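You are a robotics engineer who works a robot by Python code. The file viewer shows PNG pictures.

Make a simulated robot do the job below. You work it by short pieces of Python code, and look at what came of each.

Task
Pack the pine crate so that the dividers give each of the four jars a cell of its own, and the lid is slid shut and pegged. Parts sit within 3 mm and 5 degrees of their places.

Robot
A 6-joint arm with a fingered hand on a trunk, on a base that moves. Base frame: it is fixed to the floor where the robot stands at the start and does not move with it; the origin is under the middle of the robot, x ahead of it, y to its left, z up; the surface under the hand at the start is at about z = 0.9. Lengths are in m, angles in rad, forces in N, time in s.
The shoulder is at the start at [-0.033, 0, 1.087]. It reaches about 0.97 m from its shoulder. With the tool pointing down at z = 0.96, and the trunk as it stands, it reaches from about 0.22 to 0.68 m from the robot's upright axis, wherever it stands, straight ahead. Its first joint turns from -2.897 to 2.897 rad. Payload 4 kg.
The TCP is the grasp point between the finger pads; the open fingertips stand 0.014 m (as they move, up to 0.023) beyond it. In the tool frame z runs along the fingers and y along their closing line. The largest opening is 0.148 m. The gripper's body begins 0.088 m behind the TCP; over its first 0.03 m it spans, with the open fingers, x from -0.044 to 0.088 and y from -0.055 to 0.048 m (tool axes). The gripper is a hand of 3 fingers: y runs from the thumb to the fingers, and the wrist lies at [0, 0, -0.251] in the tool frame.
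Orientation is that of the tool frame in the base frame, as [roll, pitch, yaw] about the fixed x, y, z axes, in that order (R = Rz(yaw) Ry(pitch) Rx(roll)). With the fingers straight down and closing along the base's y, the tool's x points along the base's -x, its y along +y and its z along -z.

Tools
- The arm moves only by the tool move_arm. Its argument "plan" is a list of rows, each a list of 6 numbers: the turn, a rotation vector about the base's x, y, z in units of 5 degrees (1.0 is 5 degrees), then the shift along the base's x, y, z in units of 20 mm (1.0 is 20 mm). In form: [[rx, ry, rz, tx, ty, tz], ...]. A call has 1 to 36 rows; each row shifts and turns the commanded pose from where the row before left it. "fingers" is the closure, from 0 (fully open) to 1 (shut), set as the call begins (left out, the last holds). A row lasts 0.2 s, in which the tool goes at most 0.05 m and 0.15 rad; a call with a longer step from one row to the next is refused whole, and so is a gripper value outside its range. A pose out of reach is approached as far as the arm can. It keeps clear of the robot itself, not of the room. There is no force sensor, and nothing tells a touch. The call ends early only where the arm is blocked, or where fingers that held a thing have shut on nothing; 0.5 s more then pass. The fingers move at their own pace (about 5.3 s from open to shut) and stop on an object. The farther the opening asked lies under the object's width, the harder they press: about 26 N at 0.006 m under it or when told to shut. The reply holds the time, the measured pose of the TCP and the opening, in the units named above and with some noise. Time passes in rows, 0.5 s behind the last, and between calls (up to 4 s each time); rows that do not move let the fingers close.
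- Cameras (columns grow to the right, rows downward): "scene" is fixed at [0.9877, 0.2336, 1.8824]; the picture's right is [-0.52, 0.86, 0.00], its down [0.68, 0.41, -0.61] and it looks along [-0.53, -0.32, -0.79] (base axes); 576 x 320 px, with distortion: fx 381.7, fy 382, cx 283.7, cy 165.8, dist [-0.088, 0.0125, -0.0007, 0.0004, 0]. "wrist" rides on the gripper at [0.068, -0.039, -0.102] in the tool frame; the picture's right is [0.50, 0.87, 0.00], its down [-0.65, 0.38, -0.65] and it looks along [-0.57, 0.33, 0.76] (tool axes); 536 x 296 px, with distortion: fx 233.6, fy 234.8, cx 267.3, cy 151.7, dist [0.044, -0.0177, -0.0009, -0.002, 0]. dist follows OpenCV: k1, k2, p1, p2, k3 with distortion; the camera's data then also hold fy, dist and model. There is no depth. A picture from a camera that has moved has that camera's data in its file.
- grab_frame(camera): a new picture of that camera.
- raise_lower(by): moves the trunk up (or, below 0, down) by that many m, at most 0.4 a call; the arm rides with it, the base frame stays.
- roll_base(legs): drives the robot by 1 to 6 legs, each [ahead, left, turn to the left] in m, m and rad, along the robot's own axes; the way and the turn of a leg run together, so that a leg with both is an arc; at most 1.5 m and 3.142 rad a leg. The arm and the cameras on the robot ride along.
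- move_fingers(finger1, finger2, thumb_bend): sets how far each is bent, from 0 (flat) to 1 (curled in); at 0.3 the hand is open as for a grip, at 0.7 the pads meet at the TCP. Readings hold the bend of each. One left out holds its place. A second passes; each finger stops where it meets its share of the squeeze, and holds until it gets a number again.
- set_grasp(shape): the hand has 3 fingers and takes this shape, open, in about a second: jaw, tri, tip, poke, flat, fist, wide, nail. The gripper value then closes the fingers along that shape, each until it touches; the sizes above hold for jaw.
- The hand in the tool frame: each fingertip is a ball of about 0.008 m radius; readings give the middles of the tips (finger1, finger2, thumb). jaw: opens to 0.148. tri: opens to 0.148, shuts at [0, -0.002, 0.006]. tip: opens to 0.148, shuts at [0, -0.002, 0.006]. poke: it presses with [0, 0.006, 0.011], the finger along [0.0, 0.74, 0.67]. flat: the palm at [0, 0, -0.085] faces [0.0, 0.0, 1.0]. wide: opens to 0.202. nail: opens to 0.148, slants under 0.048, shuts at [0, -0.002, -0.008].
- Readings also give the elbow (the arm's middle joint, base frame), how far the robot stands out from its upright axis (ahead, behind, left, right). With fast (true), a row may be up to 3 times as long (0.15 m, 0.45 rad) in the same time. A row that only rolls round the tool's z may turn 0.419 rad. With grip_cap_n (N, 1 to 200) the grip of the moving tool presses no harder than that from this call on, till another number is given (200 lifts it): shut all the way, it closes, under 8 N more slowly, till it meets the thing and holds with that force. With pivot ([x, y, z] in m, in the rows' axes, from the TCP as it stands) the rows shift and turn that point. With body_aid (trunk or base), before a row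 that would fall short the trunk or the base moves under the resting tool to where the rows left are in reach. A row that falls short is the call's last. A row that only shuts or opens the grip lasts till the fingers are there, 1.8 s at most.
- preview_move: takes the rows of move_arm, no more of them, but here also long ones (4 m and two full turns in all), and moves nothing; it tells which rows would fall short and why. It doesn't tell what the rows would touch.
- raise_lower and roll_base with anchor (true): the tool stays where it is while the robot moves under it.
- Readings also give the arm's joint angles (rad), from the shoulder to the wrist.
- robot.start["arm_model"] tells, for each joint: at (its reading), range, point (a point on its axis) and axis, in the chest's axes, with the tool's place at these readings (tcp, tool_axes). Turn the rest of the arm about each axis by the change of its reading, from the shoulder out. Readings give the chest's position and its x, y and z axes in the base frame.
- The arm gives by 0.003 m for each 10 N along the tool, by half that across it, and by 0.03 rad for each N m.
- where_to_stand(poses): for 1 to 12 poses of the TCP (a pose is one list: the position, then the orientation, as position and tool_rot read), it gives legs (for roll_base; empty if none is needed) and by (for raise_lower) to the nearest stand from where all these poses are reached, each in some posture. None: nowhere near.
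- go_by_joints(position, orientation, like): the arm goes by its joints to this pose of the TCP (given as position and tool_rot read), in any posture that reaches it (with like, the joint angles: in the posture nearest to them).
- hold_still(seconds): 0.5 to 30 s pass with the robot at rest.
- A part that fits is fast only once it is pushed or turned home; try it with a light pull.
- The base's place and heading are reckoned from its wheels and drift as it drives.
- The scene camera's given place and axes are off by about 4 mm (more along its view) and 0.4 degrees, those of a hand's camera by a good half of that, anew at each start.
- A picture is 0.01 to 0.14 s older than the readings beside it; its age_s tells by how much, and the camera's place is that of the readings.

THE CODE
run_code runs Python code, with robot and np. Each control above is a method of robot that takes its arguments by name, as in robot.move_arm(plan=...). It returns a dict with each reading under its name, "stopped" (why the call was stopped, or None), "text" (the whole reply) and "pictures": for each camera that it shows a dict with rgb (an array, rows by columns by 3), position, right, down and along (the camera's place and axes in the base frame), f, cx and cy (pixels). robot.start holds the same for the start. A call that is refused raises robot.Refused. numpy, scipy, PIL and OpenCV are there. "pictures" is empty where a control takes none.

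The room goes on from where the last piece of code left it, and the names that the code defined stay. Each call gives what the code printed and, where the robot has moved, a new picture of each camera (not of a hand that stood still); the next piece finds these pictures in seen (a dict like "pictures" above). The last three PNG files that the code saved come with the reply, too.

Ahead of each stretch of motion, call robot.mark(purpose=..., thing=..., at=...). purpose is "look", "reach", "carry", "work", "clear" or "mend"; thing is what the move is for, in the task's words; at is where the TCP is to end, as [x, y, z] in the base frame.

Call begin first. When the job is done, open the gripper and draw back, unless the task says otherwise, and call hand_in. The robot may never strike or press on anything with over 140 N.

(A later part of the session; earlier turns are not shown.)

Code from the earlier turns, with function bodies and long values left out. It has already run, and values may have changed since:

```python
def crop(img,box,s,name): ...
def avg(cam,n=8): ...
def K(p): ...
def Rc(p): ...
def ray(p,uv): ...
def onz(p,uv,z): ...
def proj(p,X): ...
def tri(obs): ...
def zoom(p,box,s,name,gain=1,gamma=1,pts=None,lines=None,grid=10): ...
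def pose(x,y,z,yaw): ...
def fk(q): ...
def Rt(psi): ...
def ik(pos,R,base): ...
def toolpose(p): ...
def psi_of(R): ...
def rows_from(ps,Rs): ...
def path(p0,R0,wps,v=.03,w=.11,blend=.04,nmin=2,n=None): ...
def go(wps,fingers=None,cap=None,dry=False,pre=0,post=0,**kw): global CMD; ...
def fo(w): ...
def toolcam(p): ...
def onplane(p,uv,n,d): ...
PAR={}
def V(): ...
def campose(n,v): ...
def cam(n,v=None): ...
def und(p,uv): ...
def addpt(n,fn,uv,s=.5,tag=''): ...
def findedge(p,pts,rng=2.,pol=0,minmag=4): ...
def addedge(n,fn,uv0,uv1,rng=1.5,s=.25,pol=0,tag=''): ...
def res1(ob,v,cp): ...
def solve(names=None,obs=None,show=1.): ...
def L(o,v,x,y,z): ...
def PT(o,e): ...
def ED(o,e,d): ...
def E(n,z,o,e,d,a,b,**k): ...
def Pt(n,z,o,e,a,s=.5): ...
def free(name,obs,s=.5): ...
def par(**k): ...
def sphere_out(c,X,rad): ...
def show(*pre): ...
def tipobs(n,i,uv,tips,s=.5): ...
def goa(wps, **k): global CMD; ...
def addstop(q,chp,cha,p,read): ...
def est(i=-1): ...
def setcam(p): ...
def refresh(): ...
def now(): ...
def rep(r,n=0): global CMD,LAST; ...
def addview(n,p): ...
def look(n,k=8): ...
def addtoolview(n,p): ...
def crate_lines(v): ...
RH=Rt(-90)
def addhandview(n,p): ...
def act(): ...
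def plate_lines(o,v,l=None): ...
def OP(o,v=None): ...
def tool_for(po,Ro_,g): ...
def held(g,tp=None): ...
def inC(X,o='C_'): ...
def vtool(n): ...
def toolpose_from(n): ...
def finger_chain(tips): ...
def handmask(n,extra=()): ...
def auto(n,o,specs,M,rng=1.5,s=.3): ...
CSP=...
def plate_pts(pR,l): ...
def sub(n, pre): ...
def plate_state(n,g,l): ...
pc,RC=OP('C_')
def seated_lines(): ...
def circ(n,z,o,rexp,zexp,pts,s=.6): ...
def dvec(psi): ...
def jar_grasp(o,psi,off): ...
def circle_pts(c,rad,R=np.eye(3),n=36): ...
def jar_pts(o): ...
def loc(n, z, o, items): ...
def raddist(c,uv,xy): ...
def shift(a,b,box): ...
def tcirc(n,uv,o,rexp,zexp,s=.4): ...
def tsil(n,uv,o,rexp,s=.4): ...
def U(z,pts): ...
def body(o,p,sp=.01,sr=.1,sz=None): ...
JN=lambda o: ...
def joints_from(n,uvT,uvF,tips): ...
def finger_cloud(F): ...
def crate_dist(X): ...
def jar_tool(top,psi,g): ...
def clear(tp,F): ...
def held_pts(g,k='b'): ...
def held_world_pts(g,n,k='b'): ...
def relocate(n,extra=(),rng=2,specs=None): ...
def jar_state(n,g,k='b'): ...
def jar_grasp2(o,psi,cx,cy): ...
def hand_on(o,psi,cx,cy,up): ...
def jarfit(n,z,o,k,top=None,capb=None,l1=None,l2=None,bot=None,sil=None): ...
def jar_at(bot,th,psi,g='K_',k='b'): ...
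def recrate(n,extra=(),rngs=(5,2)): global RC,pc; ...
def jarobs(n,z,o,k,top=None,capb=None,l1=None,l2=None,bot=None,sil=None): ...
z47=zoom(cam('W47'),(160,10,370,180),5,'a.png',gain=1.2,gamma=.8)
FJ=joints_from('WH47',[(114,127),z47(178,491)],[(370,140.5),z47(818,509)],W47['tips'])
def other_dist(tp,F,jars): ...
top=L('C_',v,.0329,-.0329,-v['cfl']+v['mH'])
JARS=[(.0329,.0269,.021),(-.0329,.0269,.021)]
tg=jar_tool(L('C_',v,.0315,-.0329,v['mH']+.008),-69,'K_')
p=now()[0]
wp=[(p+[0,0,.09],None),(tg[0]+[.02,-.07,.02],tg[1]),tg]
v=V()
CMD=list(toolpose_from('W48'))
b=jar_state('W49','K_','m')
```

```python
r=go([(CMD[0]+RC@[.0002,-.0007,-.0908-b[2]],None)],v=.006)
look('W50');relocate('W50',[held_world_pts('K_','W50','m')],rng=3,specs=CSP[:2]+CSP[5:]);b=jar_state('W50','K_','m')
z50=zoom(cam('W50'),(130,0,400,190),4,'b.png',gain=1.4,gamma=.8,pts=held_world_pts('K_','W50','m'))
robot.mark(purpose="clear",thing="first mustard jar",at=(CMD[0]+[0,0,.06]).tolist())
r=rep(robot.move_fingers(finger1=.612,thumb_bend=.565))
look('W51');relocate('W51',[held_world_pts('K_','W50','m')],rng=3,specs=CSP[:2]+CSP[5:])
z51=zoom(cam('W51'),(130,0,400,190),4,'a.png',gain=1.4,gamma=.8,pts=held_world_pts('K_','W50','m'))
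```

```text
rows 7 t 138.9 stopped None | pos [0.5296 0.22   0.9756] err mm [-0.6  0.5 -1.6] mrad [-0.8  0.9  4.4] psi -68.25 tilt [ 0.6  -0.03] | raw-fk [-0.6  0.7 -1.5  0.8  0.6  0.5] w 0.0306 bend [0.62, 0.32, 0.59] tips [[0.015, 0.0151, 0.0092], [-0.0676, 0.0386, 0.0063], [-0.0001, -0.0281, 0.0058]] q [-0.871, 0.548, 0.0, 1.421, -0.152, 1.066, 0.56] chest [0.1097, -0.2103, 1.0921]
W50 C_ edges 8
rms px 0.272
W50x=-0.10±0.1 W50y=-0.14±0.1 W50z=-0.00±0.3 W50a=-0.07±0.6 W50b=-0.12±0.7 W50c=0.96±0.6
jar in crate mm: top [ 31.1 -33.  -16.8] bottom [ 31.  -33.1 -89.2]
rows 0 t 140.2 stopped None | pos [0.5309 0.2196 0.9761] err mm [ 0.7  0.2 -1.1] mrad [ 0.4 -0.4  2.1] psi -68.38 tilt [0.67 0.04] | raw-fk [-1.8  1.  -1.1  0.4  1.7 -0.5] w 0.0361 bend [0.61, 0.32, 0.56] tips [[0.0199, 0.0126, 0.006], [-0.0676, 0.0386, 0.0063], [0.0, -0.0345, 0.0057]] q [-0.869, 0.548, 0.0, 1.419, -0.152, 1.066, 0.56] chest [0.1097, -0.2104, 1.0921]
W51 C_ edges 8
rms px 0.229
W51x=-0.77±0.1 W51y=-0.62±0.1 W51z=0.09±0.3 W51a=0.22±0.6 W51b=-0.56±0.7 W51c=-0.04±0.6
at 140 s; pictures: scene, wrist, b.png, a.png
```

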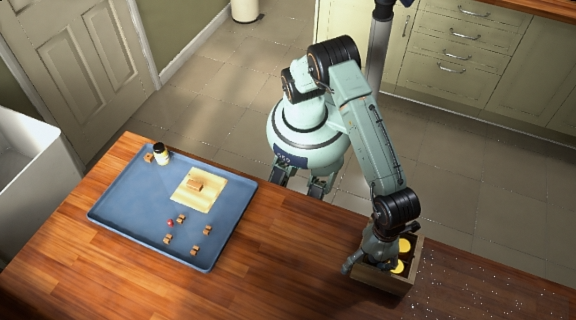

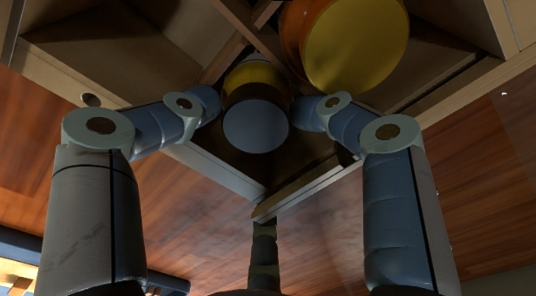

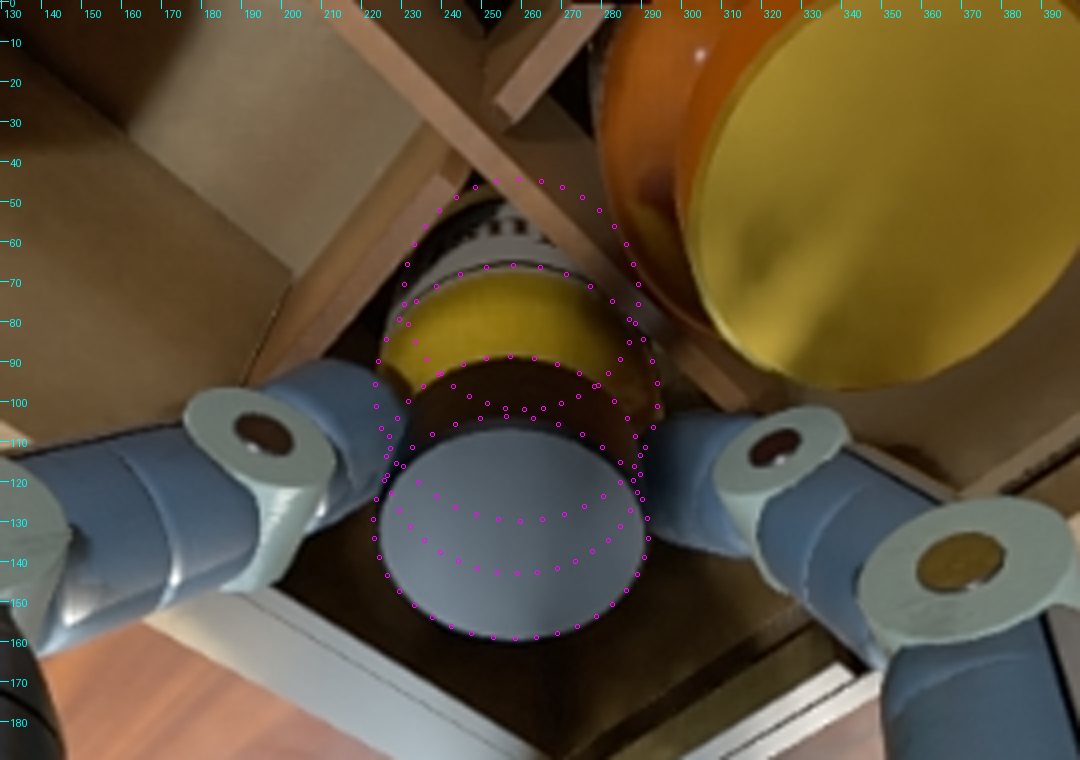

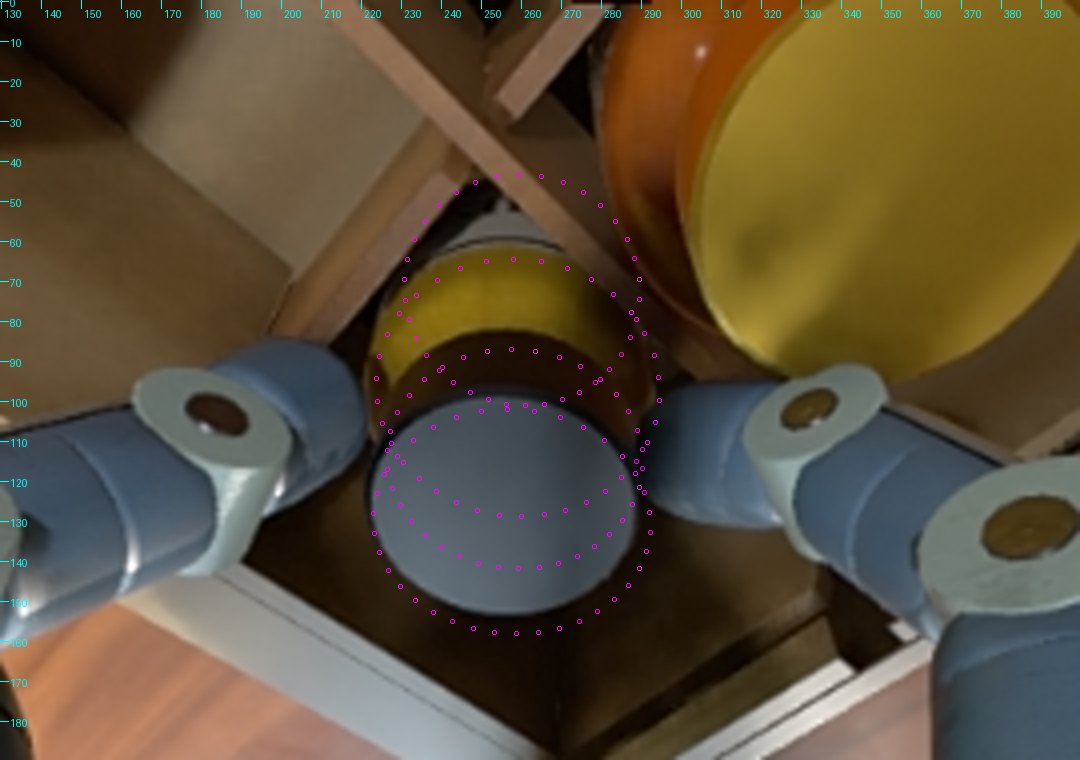

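```python
v=V();body('P3',L('C_',v,.03,-.0329,-v['cfl']+v['mH']),sr=.002,sz=.001)
jarfit('W51',z51,'P3','m',top=[(367,500),(388,560),(440,602),(505,615),(570,601),(620,560),(639,505)],capb=[(505,329),(570,343),(440,343),(400,378)],l1=[(505,237),(550,244),(460,244)])
print(inC(OP('P3')[0])*1e3)
q,Q=toolpose_from('W51');print([(inC(q+Q@t)*1e3).round(1) for t in W51['tips']])
body('P1',L('C_',v,.0329,.0269,-v['cfl']+v['bH']),sr=.002,sz=.001)
jarfit('W51',z51,'P1','b',top=[(700,300),(735,350),(920,378),(1000,335),(1060,270)],capb=[(675,200),(690,110),(725,45)]);print(inC(OP('P1')[0])*1e3)
```

```text
rms px 0.413
P3x=522.29±0.2 P3y=220.24±0.2 P3z=976.69±0.3 P3th=0.00±0.0 P3rx=0.37±2.0 P3ry=0.48±2.0
[ 28.7494 -32.3275 -18.6408]
[array([ 43.8, -12. , -25.6]), array([ 90. , -90.8, -25.3]), array([  2.8, -42.7, -25.8])]
rms px 0.474
P1x=519.60±0.3 P1y=275.84±0.1 P1z=975.92±0.4 P1th=0.00±0.0 P1rx=0.30±2.0 P1ry=-0.01±2.0
[ 33.5544  23.1275 -19.4083]
at 140 s; pictures: none, as the robot has not moved
```

```python
robot.mark(purpose="mend",thing="first mustard jar",at=(CMD[0]+[.002,-.001,0]).tolist())
r=rep(robot.move_fingers(thumb_bend=.595))
look('W52');relocate('W52',[held_world_pts('K_','W50','m')],rng=3,specs=CSP[:2]+CSP[5:])
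z52=zoom(cam('W52'),(190,30,330,175),7,'a.png',gain=1.6,gamma=.75,pts=held_pts('P3','m'))
```

```text
rows 0 t 141.5 stopped None | pos [0.5304 0.219  0.9763] err mm [ 0.3 -0.4 -0.9] mrad [ 0.6 -0.3  2.1] psi -68.38 tilt [0.66 0.05] | raw-fk [-1.7  1.2 -1.8  0.6  1.8 -1.1] w 0.0327 bend [0.6, 0.32, 0.57] tips [[0.0237, 0.0116, 0.0053], [-0.0676, 0.0386, 0.0063], [-0.0002, -0.03, 0.0053]] q [-0.869, 0.546, 0.0, 1.422, -0.152, 1.065, 0.56] chest [0.1098, -0.2105, 1.0921]
W52 C_ edges 8
  res W52 C_cu,0,0y [-3.3   0.75]
rms px 0.885
W52x=-0.65±0.1 W52y=-0.71±0.1 W52z=0.13±0.3 W52a=0.24±0.7 W52b=-0.50±0.7 W52c=0.34±0.6
at 142 s; pictures: scene, wrist, a.png
```

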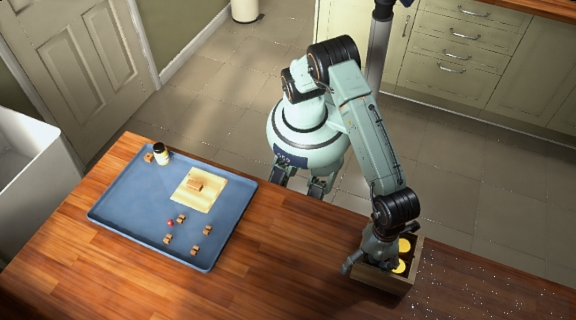

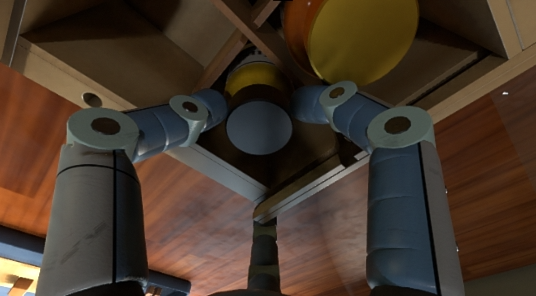

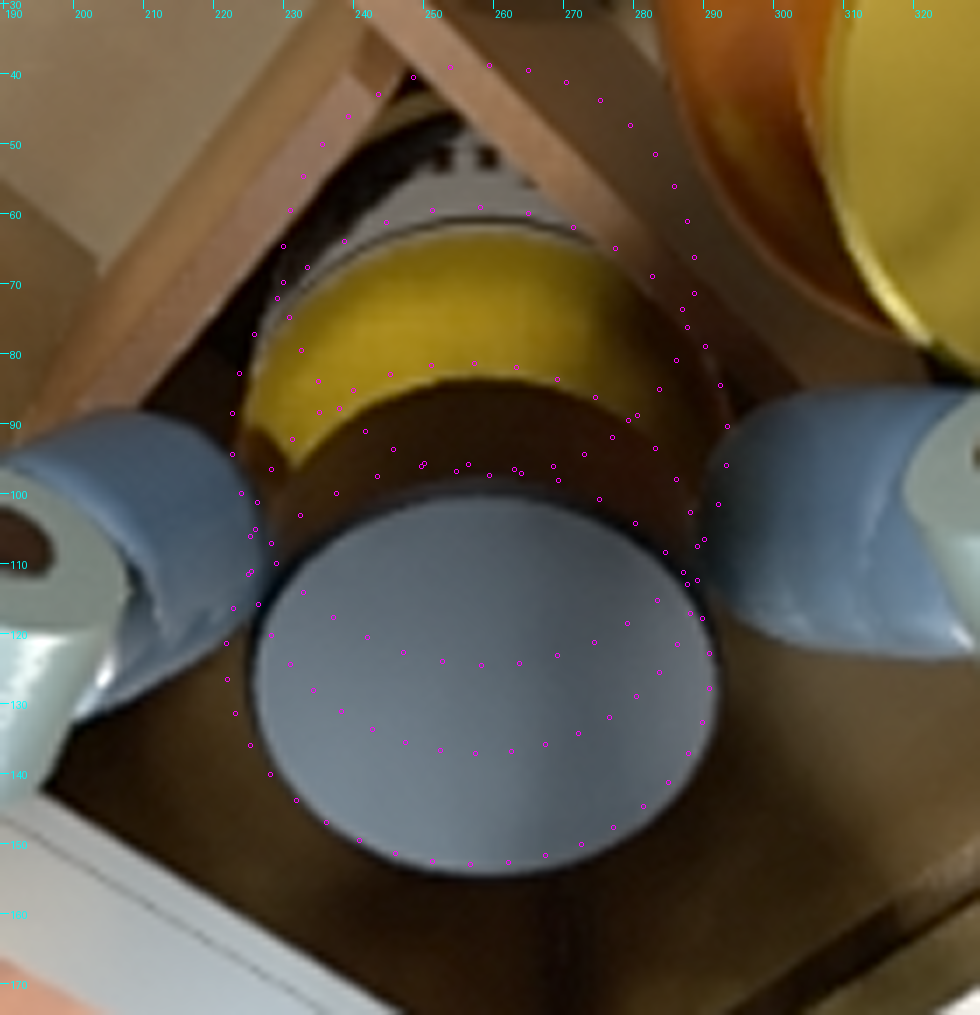

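```python
body('P3',L('C_',v,.03,-.0329,-v['cfl']+v['mH']),sr=.03,sz=.0007)
jarfit('W52',z52,'P3','m',top=[(247,680),(278,770),(370,850),(490,879),(600,855),(690,780),(723,685)],capb=[(485,377),(580,393),(390,397),(320,442)],l1=[(480,218),(550,226),(400,230),(330,265)])
print(inC(OP('P3')[0])*1e3,OP('P3')[1][:,2]@RC)
q,Q=toolpose_from('W52');print([(inC(q+Q@t)*1e3).round(1) for t in W52['tips']])
z52b=zoom(cam('W52'),(265,0,440,120),6,'a.png',gain=1.6,gamma=.75)
z50b=zoom(cam('W50'),(265,0,440,120),6,'b.png',gain=1.6,gamma=.75)
```

```text
rms px 0.341
P3x=523.92±0.2 P3y=220.68±0.2 P3z=977.12±0.3 P3th=0.00±0.0 P3rx=-4.27±13.4 P3ry=22.92±10.0
[ 30.4244 -32.1106 -18.2115] [0.0233 0.0011 0.9997]
[array([ 41.5,  -9. , -24.9]), array([ 89.6, -91.2, -25.3]), array([  6.8, -42.2, -25.2])]
at 142 s; pictures: a.png, b.png
```

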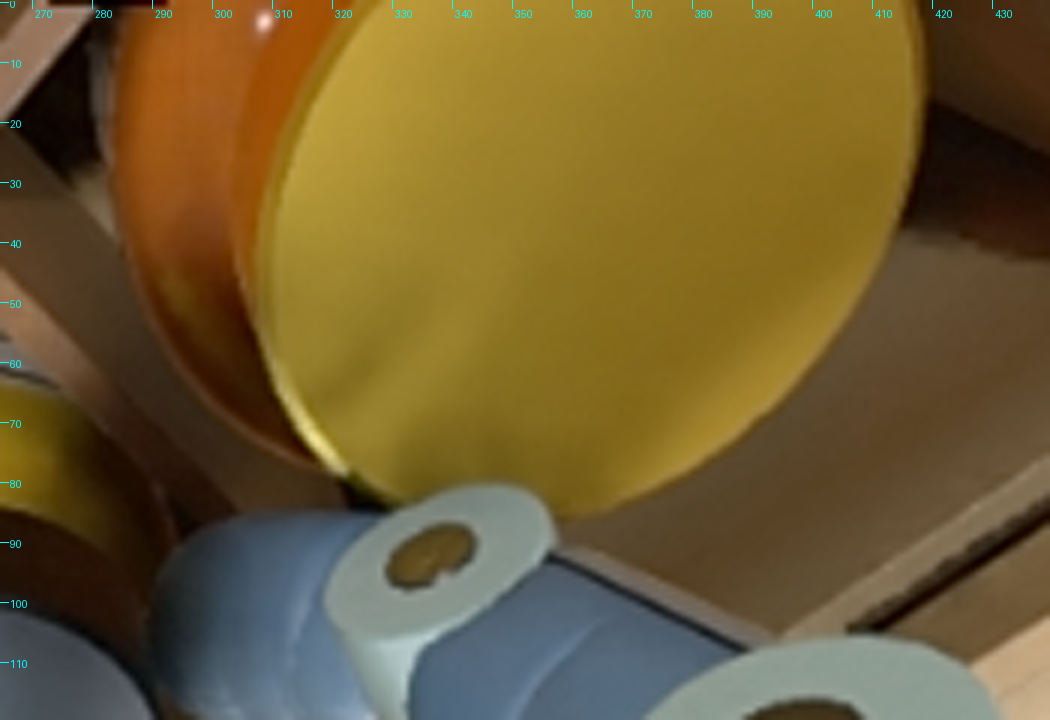

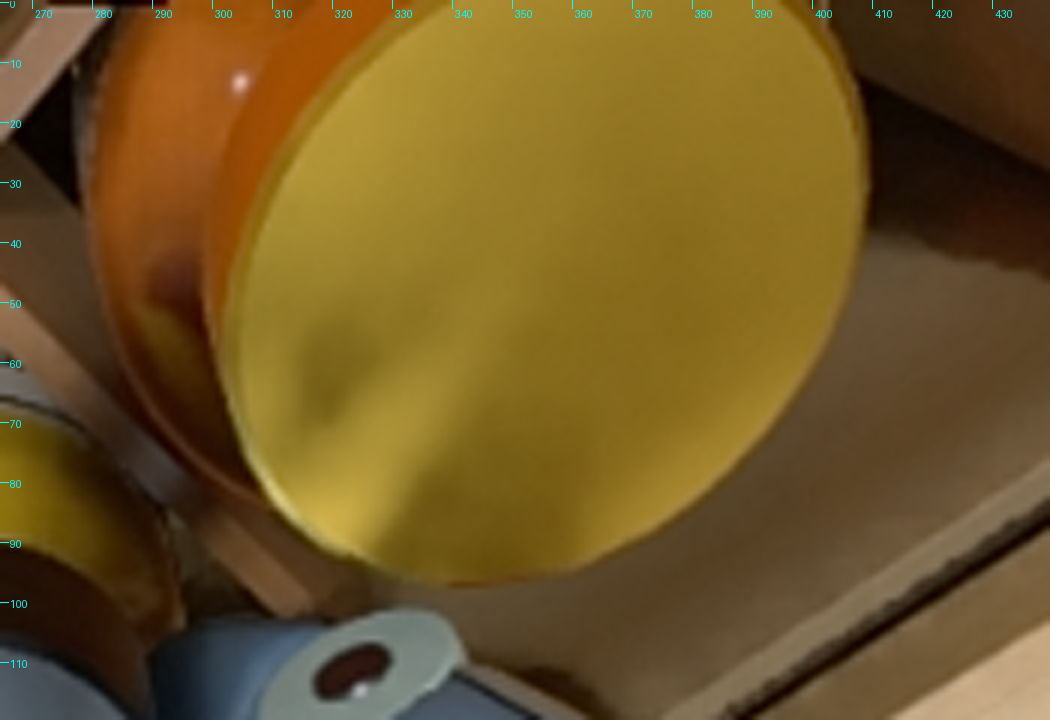

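```python
r=go([(CMD[0]+RC@[.001,-.0005,.002],None),(CMD[0]+RC@[.0038,-.0015,.002],None),(CMD[0]+RC@[.004,-.0015,0],None)],n=5,blend=.001)
look('W53');relocate('W53',[held_world_pts('K_','W50','m')],rng=3,specs=CSP[:1]+CSP[5:])
zoom(cam('W53'),(190,0,420,175),4,'b.png',gain=1.6,gamma=.75,pts=held_pts('P3','m'))
r=rep(robot.move_fingers(thumb_bend=.565))
look('W54');relocate('W54',[held_world_pts('K_','W50','m')],rng=3,specs=CSP[:1]+CSP[5:])
z54=zoom(cam('W54'),(190,30,330,175),7,'a.png',gain=1.6,gamma=.75,pts=held_pts('P3','m'))
```

```text
rows 5 t 143.1 stopped None | pos [0.5326 0.2207 0.9755] err mm [-1.7  2.2 -1.7] mrad [0.6 0.3 5.8] psi -68.17 tilt [0.62 0.06] | raw-fk [-0.7  0.1 -1.4  0.   0.6 -0.4] w 0.0295 bend [0.62, 0.32, 0.62] tips [[0.015, 0.0168, 0.0071], [-0.0676, 0.0386, 0.0063], [-0.0005, -0.025, 0.0068]] q [-0.866, 0.555, 0.0, 1.408, -0.15, 1.07, 0.552] chest [0.1091, -0.2103, 1.0921]
W53 C_ edges 6
rms px 0.3
W53x=-0.70±0.1 W53y=0.37±0.1 W53z=-0.04±0.3 W53a=-0.31±0.7 W53b=-0.58±0.7 W53c=0.55±0.6
rows 0 t 144.3 stopped None | pos [0.5343 0.2195 0.9751] err mm [-0.   1.  -2.1] mrad [-0.6 -0.5  3.6] psi -68.29 tilt [ 0.67 -0.02] | raw-fk [-1.2 -0.2 -1.   2.3  1.6 -0. ] w 0.0369 bend [0.61, 0.32, 0.56] tips [[0.0206, 0.0137, 0.0061], [-0.0676, 0.0386, 0.0063], [-0.0003, -0.0344, 0.0063]] q [-0.864, 0.555, 0.0, 1.408, -0.152, 1.07, 0.553] chest [0.1096, -0.2103, 1.0921]
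W54 C_ edges 6
rms px 0.254
W54x=-0.57±0.1 W54y=-0.59±0.1 W54z=0.13±0.3 W54a=0.28±0.7 W54b=-0.46±0.7 W54c=0.44±0.6
at 144 s; pictures: scene, wrist, b.png, a.png
```

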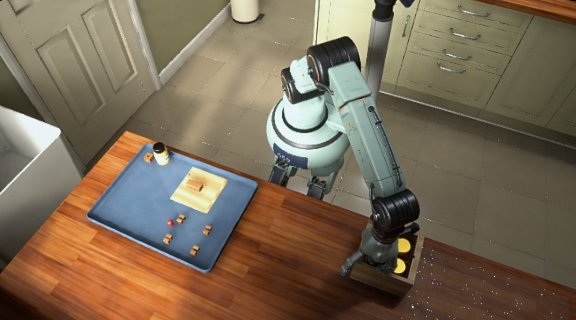

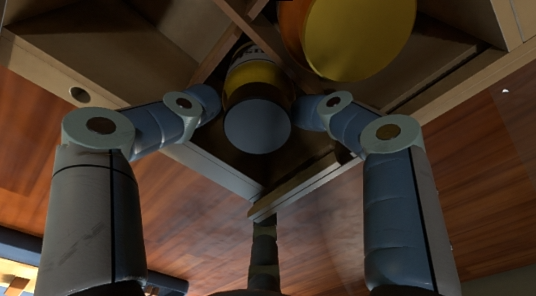

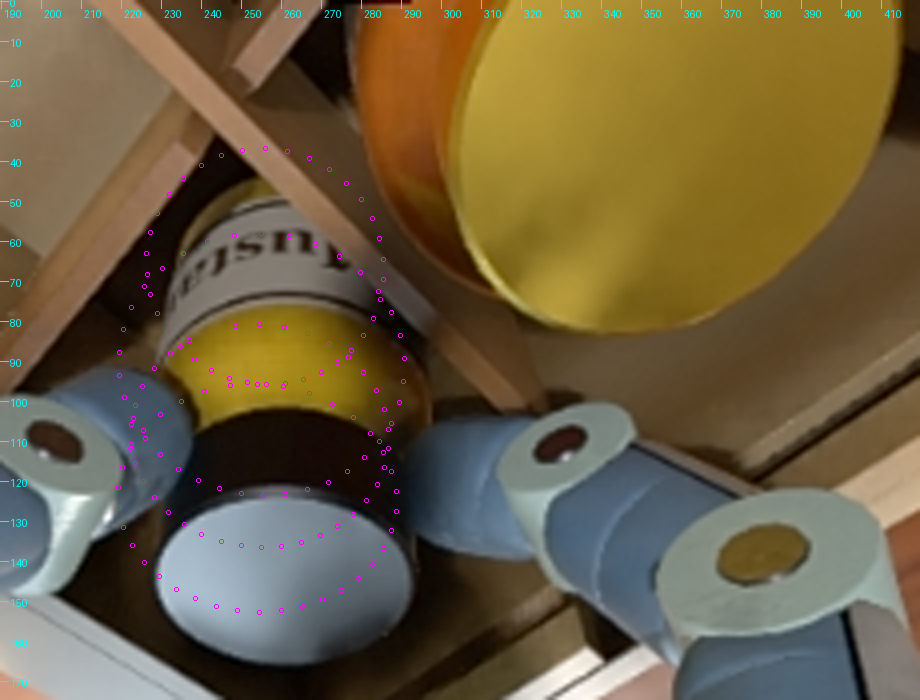

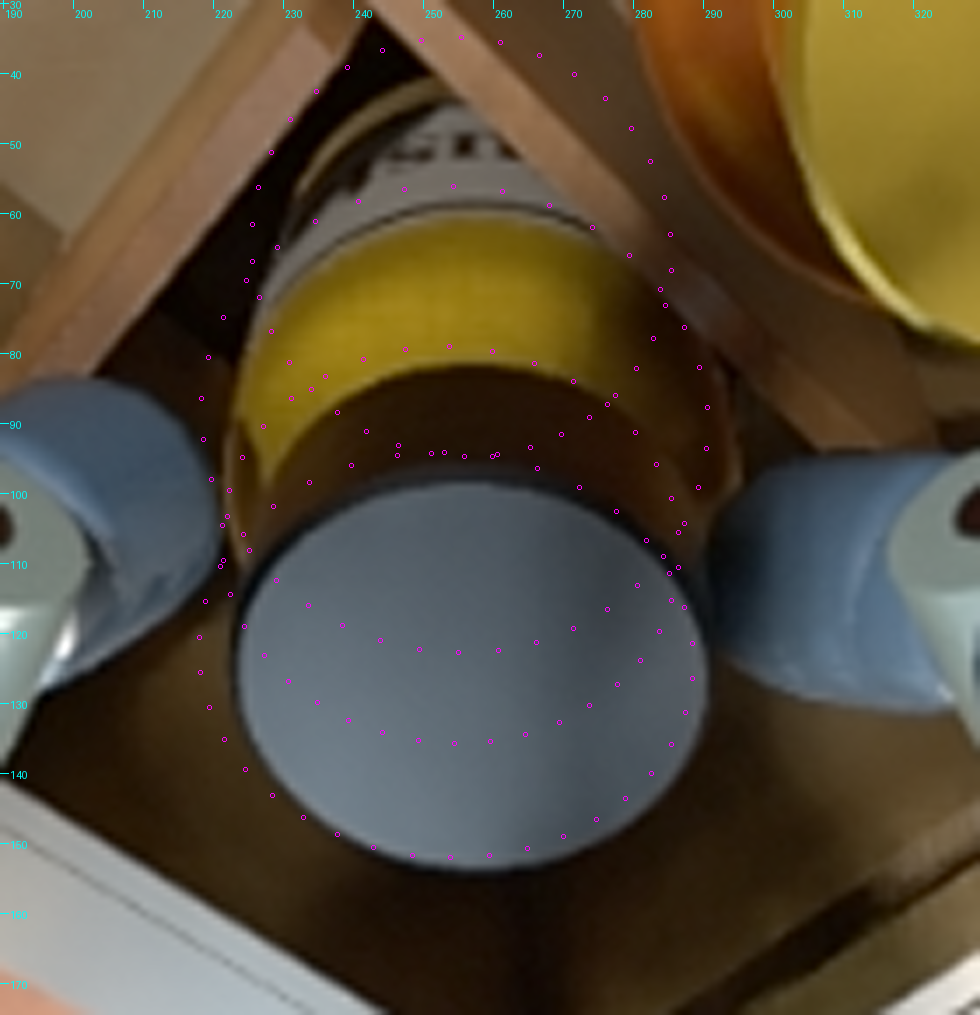

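```python
body('P3',L('C_',v,.03,-.0329,-v['cfl']+v['mH']),sr=.03,sz=.0007)
jarfit('W54',z54,'P3','m',top=[(230,668),(262,762),(355,843),(478,873),(590,850),(680,775),(712,675)],capb=[(475,364),(570,381),(380,384),(305,435)],l1=[(475,204),(545,213),(400,215),(325,252)])
print(inC(OP('P3')[0])*1e3,OP('P3')[1][:,2]@RC)
if np.linalg.norm(inC(OP('P3')[0])[:2]-[.0329,-.0329])<.002:
    robot.mark(purpose="clear",thing="first mustard jar",at=(CMD[0]+[0,0,.06]).tolist())
    r=go([(CMD[0]+RC@[.0003,.0012,.004],None),(CMD[0]+RC@[.0,.0015,.06],None)],v=.012,blend=.003)
    look('W55');recrate('W55')
    z55=zoom(cam('W55'),(190,0,400,140),5,'a.png',gain=1.5,gamma=.75,pts=held_pts('P3','m')[:72])
```

```text
rms px 0.348
P3x=526.18±0.2 P3y=221.24±0.2 P3z=976.96±0.3 P3th=0.00±0.0 P3rx=11.75±13.2 P3ry=8.79±9.7
[ 32.7419 -31.8641 -18.3668] [ 0.0071 -0.0128  0.9999]
rows 8 t 146.3 stopped None | pos [0.5331 0.2211 1.0343] err mm [-1.   1.1 -3. ] mrad [-0.9  1.2  4.2] psi -68.26 tilt [ 0.57 -0.03] | raw-fk [-0.4  0.4 -1.2 -1.2 -0.1 -1.2] w 0.0361 bend [0.61, 0.32, 0.56] tips [[0.0207, 0.0118, 0.0053], [-0.0676, 0.0386, 0.0063], [-0.0003, -0.0344, 0.0063]] q [-0.88, 0.504, 0.0, 1.321, -0.143, 1.21, 0.546] chest [0.1096, -0.2103, 1.0921]
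W55 C_ edges 9
rms px 1.199
W55 C_ edges 9
rms px 0.175
C_x=488.92±0.3 C_y=248.83±0.3 C_z=995.33±0.4 C_th=138.58±1.5 W55x=-0.01±0.3 W55y=-0.45±0.2 W55z=0.51±0.2 W55a=0.18±0.7 W55b=0.14±0.7 W55c=0.12±0.7
at 146 s; pictures: scene, wrist, a.png
```

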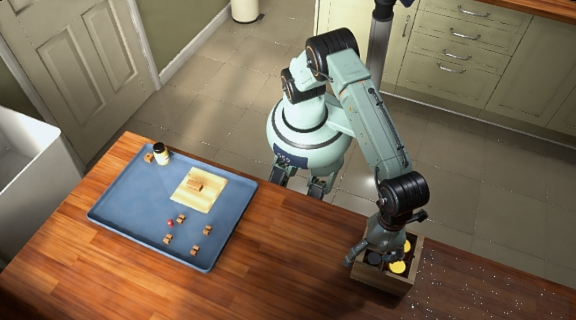

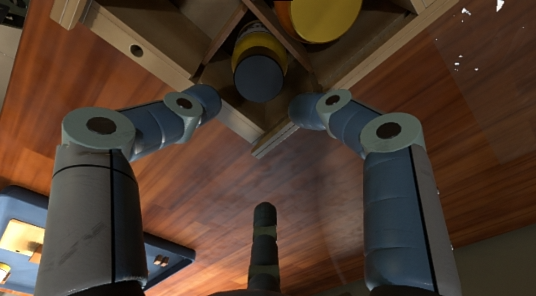

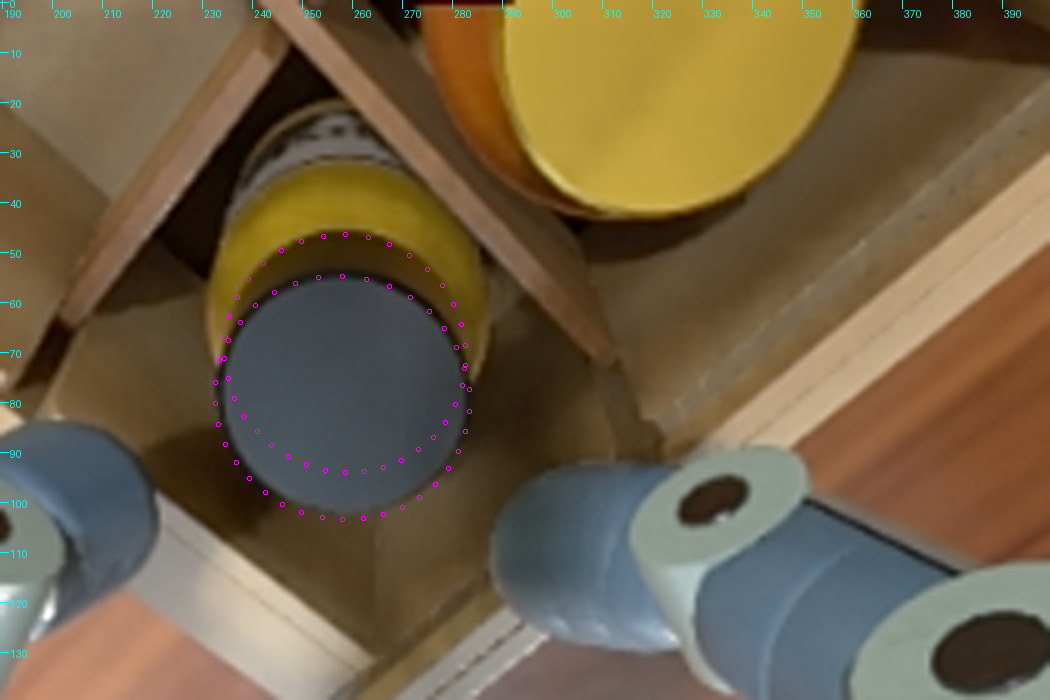

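```python
p=CMD[0]
g=jar_grasp2('M1',-135,.001,.0105)
robot.mark(purpose="reach",thing="second mustard jar",at=g.tolist())
r=goa([(p+[.0,-.04,.025],None),(g+[0,0.02,.07],Rt(-135)),(g+[0,0,.03],Rt(-135))],v=.04,w=.125,blend=.06)
r=rep(robot.move_fingers(finger1=.525,thumb_bend=.60))
look('W56')
z56=zoom(cam('W56'),(170,10,350,170),6,'a.png',pts=jar_pts('M1'),gain=1.2,gamma=.8)
```

```text
rows 22 t 151.1 stopped None | pos [ 0.5184 -0.5238  1.0074] err mm [-0.5 -1.6  1.9] mrad [-0.3  2.2  0.8] psi -134.95 tilt [-0.12 -0.02] | raw-fk [-0.2  1.2 -1.9  3.   0.9 -0.7] w 0.0361 bend [0.61, 0.32, 0.56] tips [[0.0207, 0.0118, 0.0053], [-0.0676, 0.0386, 0.0063], [-0.0003, -0.0344, 0.0063]] q [0.738, 0.283, 0.0, 1.745, 0.127, 0.997, -0.014] chest [0.1097, -0.2104, 1.0921]
rows 0 t 151.9 stopped None | pos [ 0.5183 -0.5233  1.0075] err mm [-0.6 -1.1  2. ] mrad [-2.   1.3  0.4] psi -134.98 tilt [-0.08 -0.11] | raw-fk [-0.2  1.1 -1.8  3.1  1.  -0.3] w 0.0438 bend [0.52, 0.32, 0.6] tips [[0.0346, 0.0208, 0.0057], [-0.0676, 0.0386, 0.0063], [-0.0001, -0.0258, 0.0059]] q [0.737, 0.281, 0.0, 1.747, 0.126, 0.995, -0.012] chest [0.1096, -0.2103, 1.0921]
at 152 s; pictures: scene, wrist, a.png
```

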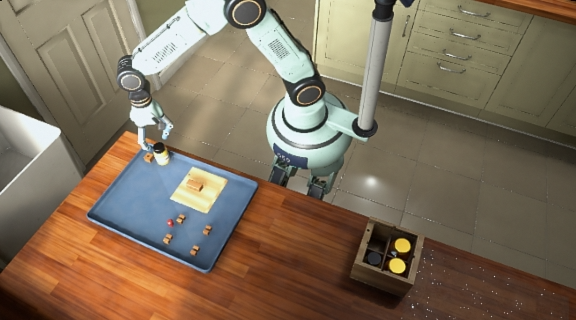

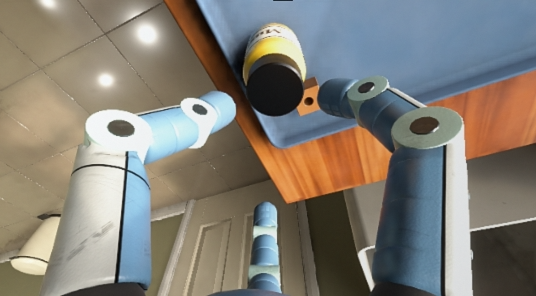

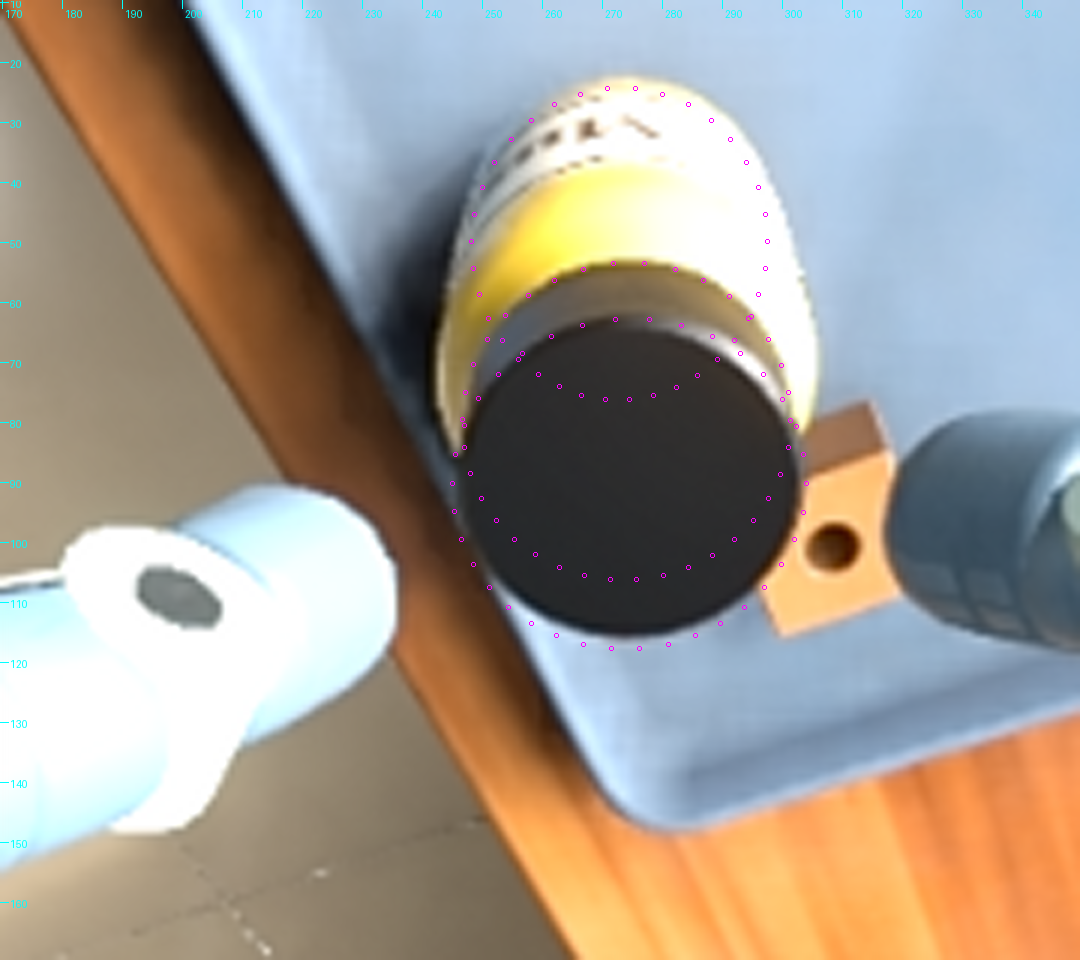

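```python
PAR['mC'][0]=.0179;PAR['mF'][0]=.0176
loc('W56',z56,'M1',[('mF','trz+mH',[(483,565),(550,620),(630,636),(710,617),(775,560),(803,485)]),('mC','trz+mH-mc',[(630,260),(700,277),(560,279)])])
g1=jar_grasp2('M1',-135,.0008,.011);g=jar_grasp2('M1',-135,-.002,.0095)
r=goa([(g1+[0,0,.005],Rt(-135)),(g+[0,0,.002],Rt(-135))],v=.01,blend=.004)
q,Q=now();v=V();d=RH@Q.T@(np.array([v['M1x'],v['M1y'],.976])-q);print(d)
look('W57');z57=zoom(cam('W57'),(160,10,370,180),5,'a.png',pts=jar_pts('M1')[36:72])
```

```text
rms px 0.363
M1x=527.30±0.2 M1y=-514.89±0.2
rows 5 t 153.4 stopped None | pos [ 0.5223 -0.523   0.9763] err mm [ 0.3  0.  -1.2] mrad [-1.1  1.6  0.7] psi -134.96 tilt [-0.09 -0.06] | raw-fk [-0.6  1.4 -0.8  1.9  0.2 -1. ] w 0.0439 bend [0.52, 0.32, 0.6] tips [[0.0346, 0.0208, 0.0057], [-0.0676, 0.0386, 0.0063], [-0.0001, -0.0258, 0.0059]] q [0.724, 0.328, 0.0, 1.772, 0.131, 0.923, -0.01] chest [0.1096, -0.2103, 1.0921]
[-0.0022  0.0092 -0.0003]
at 153 s; pictures: scene, wrist, a.png
```

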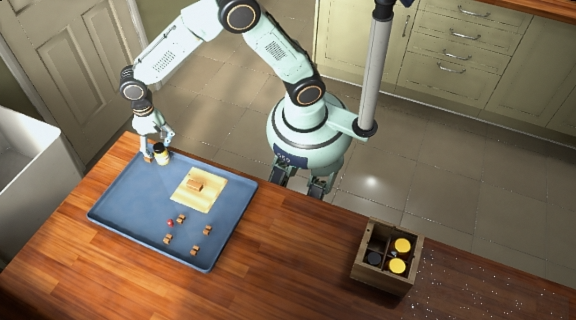

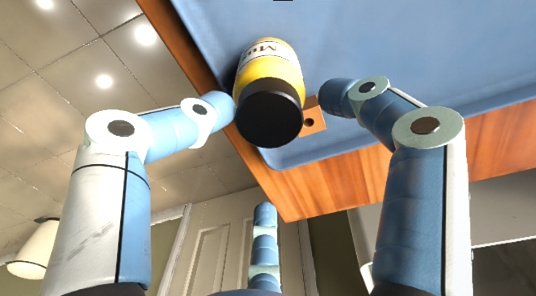

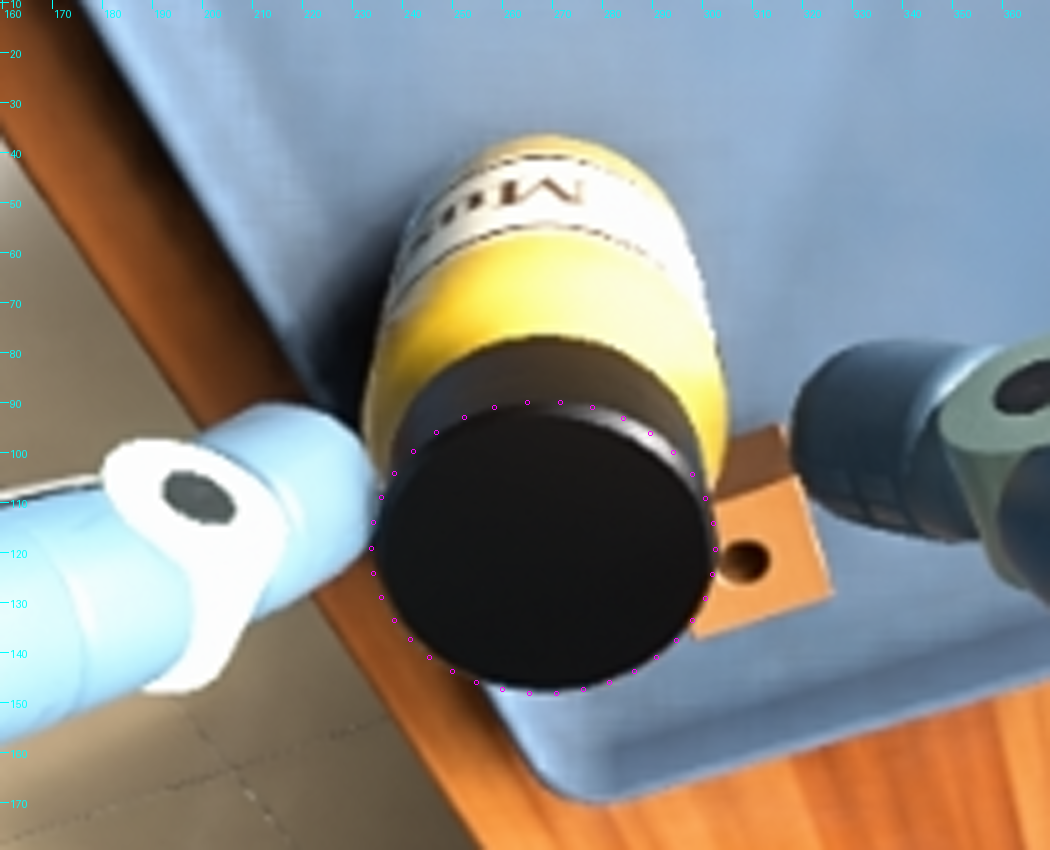

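```python
r=rep(robot.move_fingers(finger1=.66))
v=V();cell=L('C_',v,-.0329,-.0329,-.019)
robot.mark(purpose="carry",thing="second mustard jar",at=cell.tolist())
r=go([(CMD[0]+[0,0,.022],None)],v=.006,pre=1)
look('W58');addhandview('WH58',W58);z58=zoom(cam('W58'),(160,10,370,180),5,'a.png')
```

```text
rows 0 t 154.6 stopped None | pos [ 0.5222 -0.5229  0.9763] err mm [ 0.2  0.1 -1.2] mrad [-1.   1.7  0.5] psi -134.97 tilt [-0.1  -0.06] | raw-fk [-0.6  1.2 -0.8  2.   0.3 -1.1] w 0.0304 bend [0.63, 0.32, 0.59] tips [[0.0156, 0.0135, 0.0087], [-0.0676, 0.0386, 0.0063], [-0.0004, -0.0295, 0.0061]] q [0.724, 0.328, 0.0, 1.772, 0.131, 0.923, -0.01] chest [0.1096, -0.2103, 1.0921]
rows 7 t 156.3 stopped None | pos [ 0.5234 -0.5225  0.9973] err mm [ 1.4  0.5 -2.2] mrad [-1.1  1.9 -0.1] psi -135.0 tilt [-0.11 -0.06] | raw-fk [-0.6  1.1 -0.7  1.7 -1.7 -1.3] w 0.03 bend [0.63, 0.32, 0.59] tips [[0.0151, 0.0149, 0.0088], [-0.0676, 0.0386, 0.0063], [0.0002, -0.0272, 0.0057]] q [0.726, 0.302, 0.0, 1.745, 0.126, 0.976, -0.003] chest [0.1096, -0.2104, 1.0921]
at 156 s; pictures: scene, wrist, a.png
```

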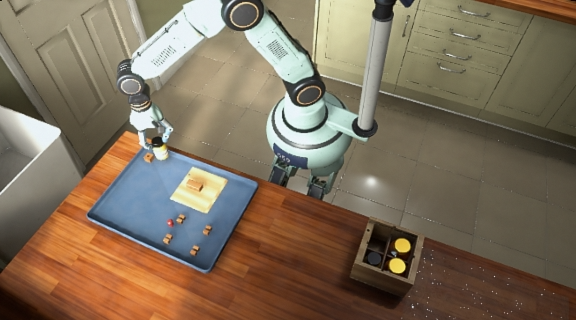

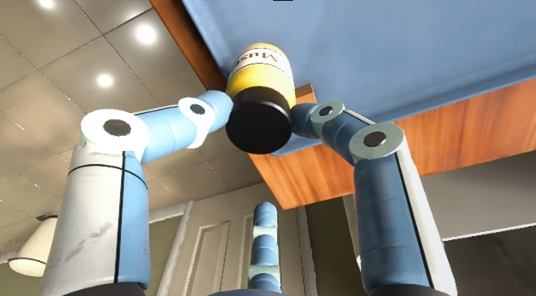

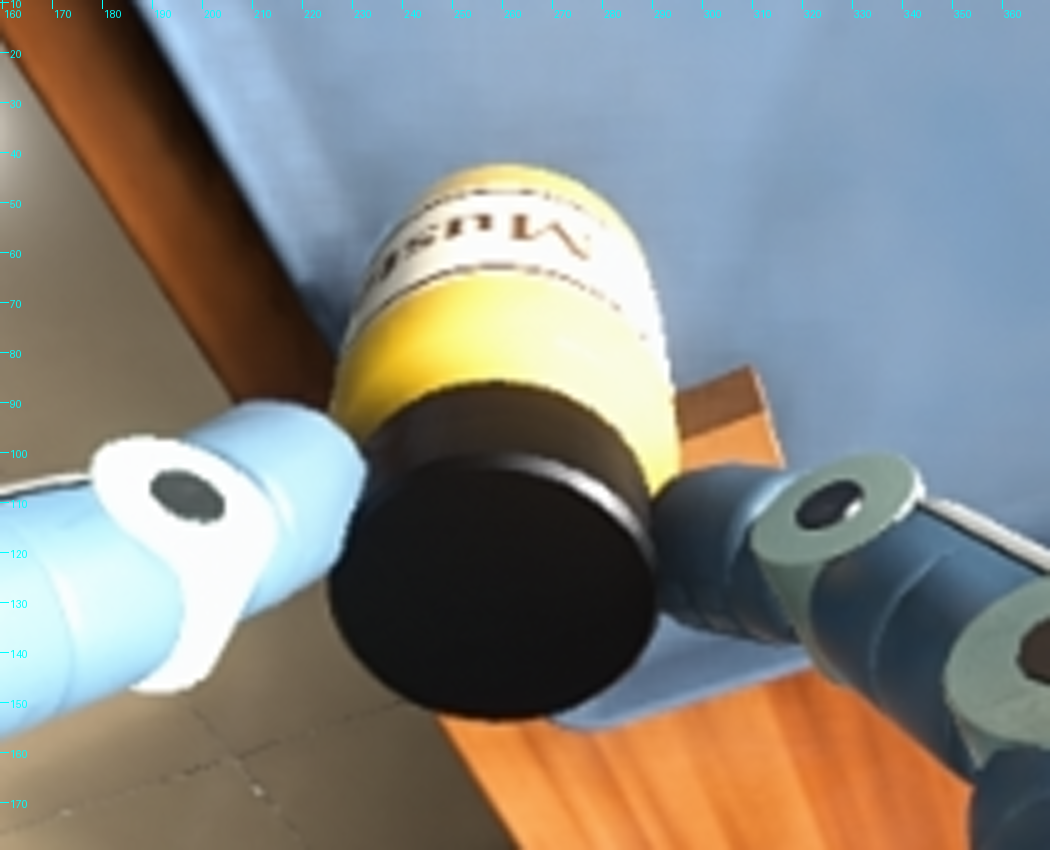

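```python
body('K_',(-.004,.002,.0),sz=.004,sr=.2)
jarfit('WH58',z58,'K_','m',top=[(329,580),(353,652),(415,704),(497,720),(578,702),(635,652),(658,582)],capb=[(497,379),(570,396),(625,445),(420,397),(375,435)],l1=[(497,265),(570,282),(420,282),(365,320)],l2=[(505,192),(560,203),(440,204),(400,231)],bot=[(508,163),(560,176),(450,175)],sil=[(360,285),(338,360),(655,285),(672,370)])
FJ=joints_from('WH58',[(117,127.5),z58(188,496)],[(374.5,139),z58(829,504)],W58['tips'])
v=V();top=L('C_',v,-.0342,-.0337,-v['cfl']+v['mH']);JARS=[(.0325,-.032,.018),(-.0329,.0269,.021)]
for psi in range(-175,-148,3): tp=jar_tool(top,psi,'K_');print(psi,clear(tp,FJ),other_dist(tp,FJ,JARS),crate_dist(tp[0][None]+tp[1]@W58['tips'][1]))
```

```text
res WH58 K_mL-ml2 [-0.94 -1.02 -0.54 -0.47]
  res WH58 K_sil [0.64 0.59 0.49 1.14]
rms px 0.522
K_x=-4.23±0.1 K_y=1.90±0.2 K_z=-1.10±0.4 K_th=0.00±0.0 K_rx=10.18±3.8 K_ry=2.83±3.3
-175 [20.6 -9.2] [[8.9, 43.9, 4.4], [5.7, 22.2, 51.4]] [0.0329]
-172 [19.1 -8.1] [[8.9, 45.0, 4.5], [5.7, 20.1, 50.9]] [0.0308]
-169 [17.1 -7. ] [[8.9, 46.1, 4.8], [5.7, 18.1, 50.4]] [0.0288]
-166 [15.1 -5.9] [[8.9, 47.2, 5.1], [5.7, 16.2, 49.8]] [0.0273]
-163 [13.  -4.6] [[8.9, 48.3, 5.6], [5.7, 14.4, 49.1]] [0.0261]
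-160 [11.  -3.2] [[8.9, 49.3, 6.3], [5.7, 12.7, 48.5]] [0.0253]
-157 [ 9.  -2.6] [[8.9, 50.3, 7.0], [5.7, 11.2, 47.7]] [0.025]
-154 [ 7.2 -1.7] [[8.9, 51.3, 7.8], [5.7, 10.0, 47.0]] [0.0253]
-151 [ 5.3 -0.3] [[8.9, 52.2, 8.7], [5.7, 8.9, 46.2]] [0.026]
at 156 s; pictures: none, as the robot has not moved
```

```python
top=L('C_',v,-.033,-.0338,-v['cfl']+v['mH'])
for psi in (-148,-146,-144,-142): tp=jar_tool(top,psi,'K_');print(psi,clear(tp,FJ),other_dist(tp,FJ,JARS))
tg=jar_tool(L('C_',v,-.033,-.0329,v['mH']+.008),-145,'K_')
p=now()[0]
wp=[(p+[0,0,.09],None),(tg[0]+[.01,-.07,.02],tg[1]),tg]
r=goa(wp,v=.03,blend=.05)
look('W59');addhandview('WH59',W59)
recrate('W59',[held_world_pts('K_','W59','m')]);b=jar_state('W59','K_','m')
z59=zoom(cam('W59'),(130,0,400,190),4,'a.png',gain=1.4,gamma=.8,pts=held_world_pts('K_','W59','m'),lines=seated_lines()+crate_lines(V())[:10])
```

```text
-148 [4.8 1.6] [[8.9, 51.9, 9.4], [5.7, 7.3, 45.8]]
-146 [3.6 3. ] [[8.9, 52.5, 10.1], [5.7, 6.9, 45.2]]
-144 [2.5 4.4] [[8.9, 53.1, 10.6], [5.7, 6.7, 44.6]]
-142 [1.5 5.4] [[8.9, 53.7, 11.1], [5.7, 6.5, 44.0]]
rows 30 t 162.8 stopped None | pos [0.4622 0.2062 1.0768] err mm [ 0.6 -0.9 -0.2] mrad [ 2.3 -2.6  4.1] psi -144.77 tilt [-0.23 -0.34] | raw-fk [ 0.5  0.7 -0.5  0.9 -0.1 -0.4] w 0.0298 bend [0.62, 0.32, 0.59] tips [[0.0151, 0.0149, 0.0088], [-0.0676, 0.0386, 0.0063], [0.0002, -0.0272, 0.0057]] q [-0.976, 0.335, 0.0, 1.492, -0.143, 1.234, 1.976] chest [0.1097, -0.2103, 1.0921]
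W59 C_ edges 8
rms px 0.271
W59 C_ edges 8
rms px 0.177
C_x=488.31±0.3 C_y=248.45±0.4 C_z=995.33±0.4 C_th=141.42±2.5 W59x=0.00±0.3 W59y=-0.23±0.3 W59z=0.26±0.3 W59a=0.08±0.7 W59b=-0.03±0.7 W59c=-0.03±0.7
jar in crate mm: top [-32.  -33.5  79.9] bottom [-31.8 -33.4   7.5]
at 163 s; pictures: scene, wrist, a.png
```

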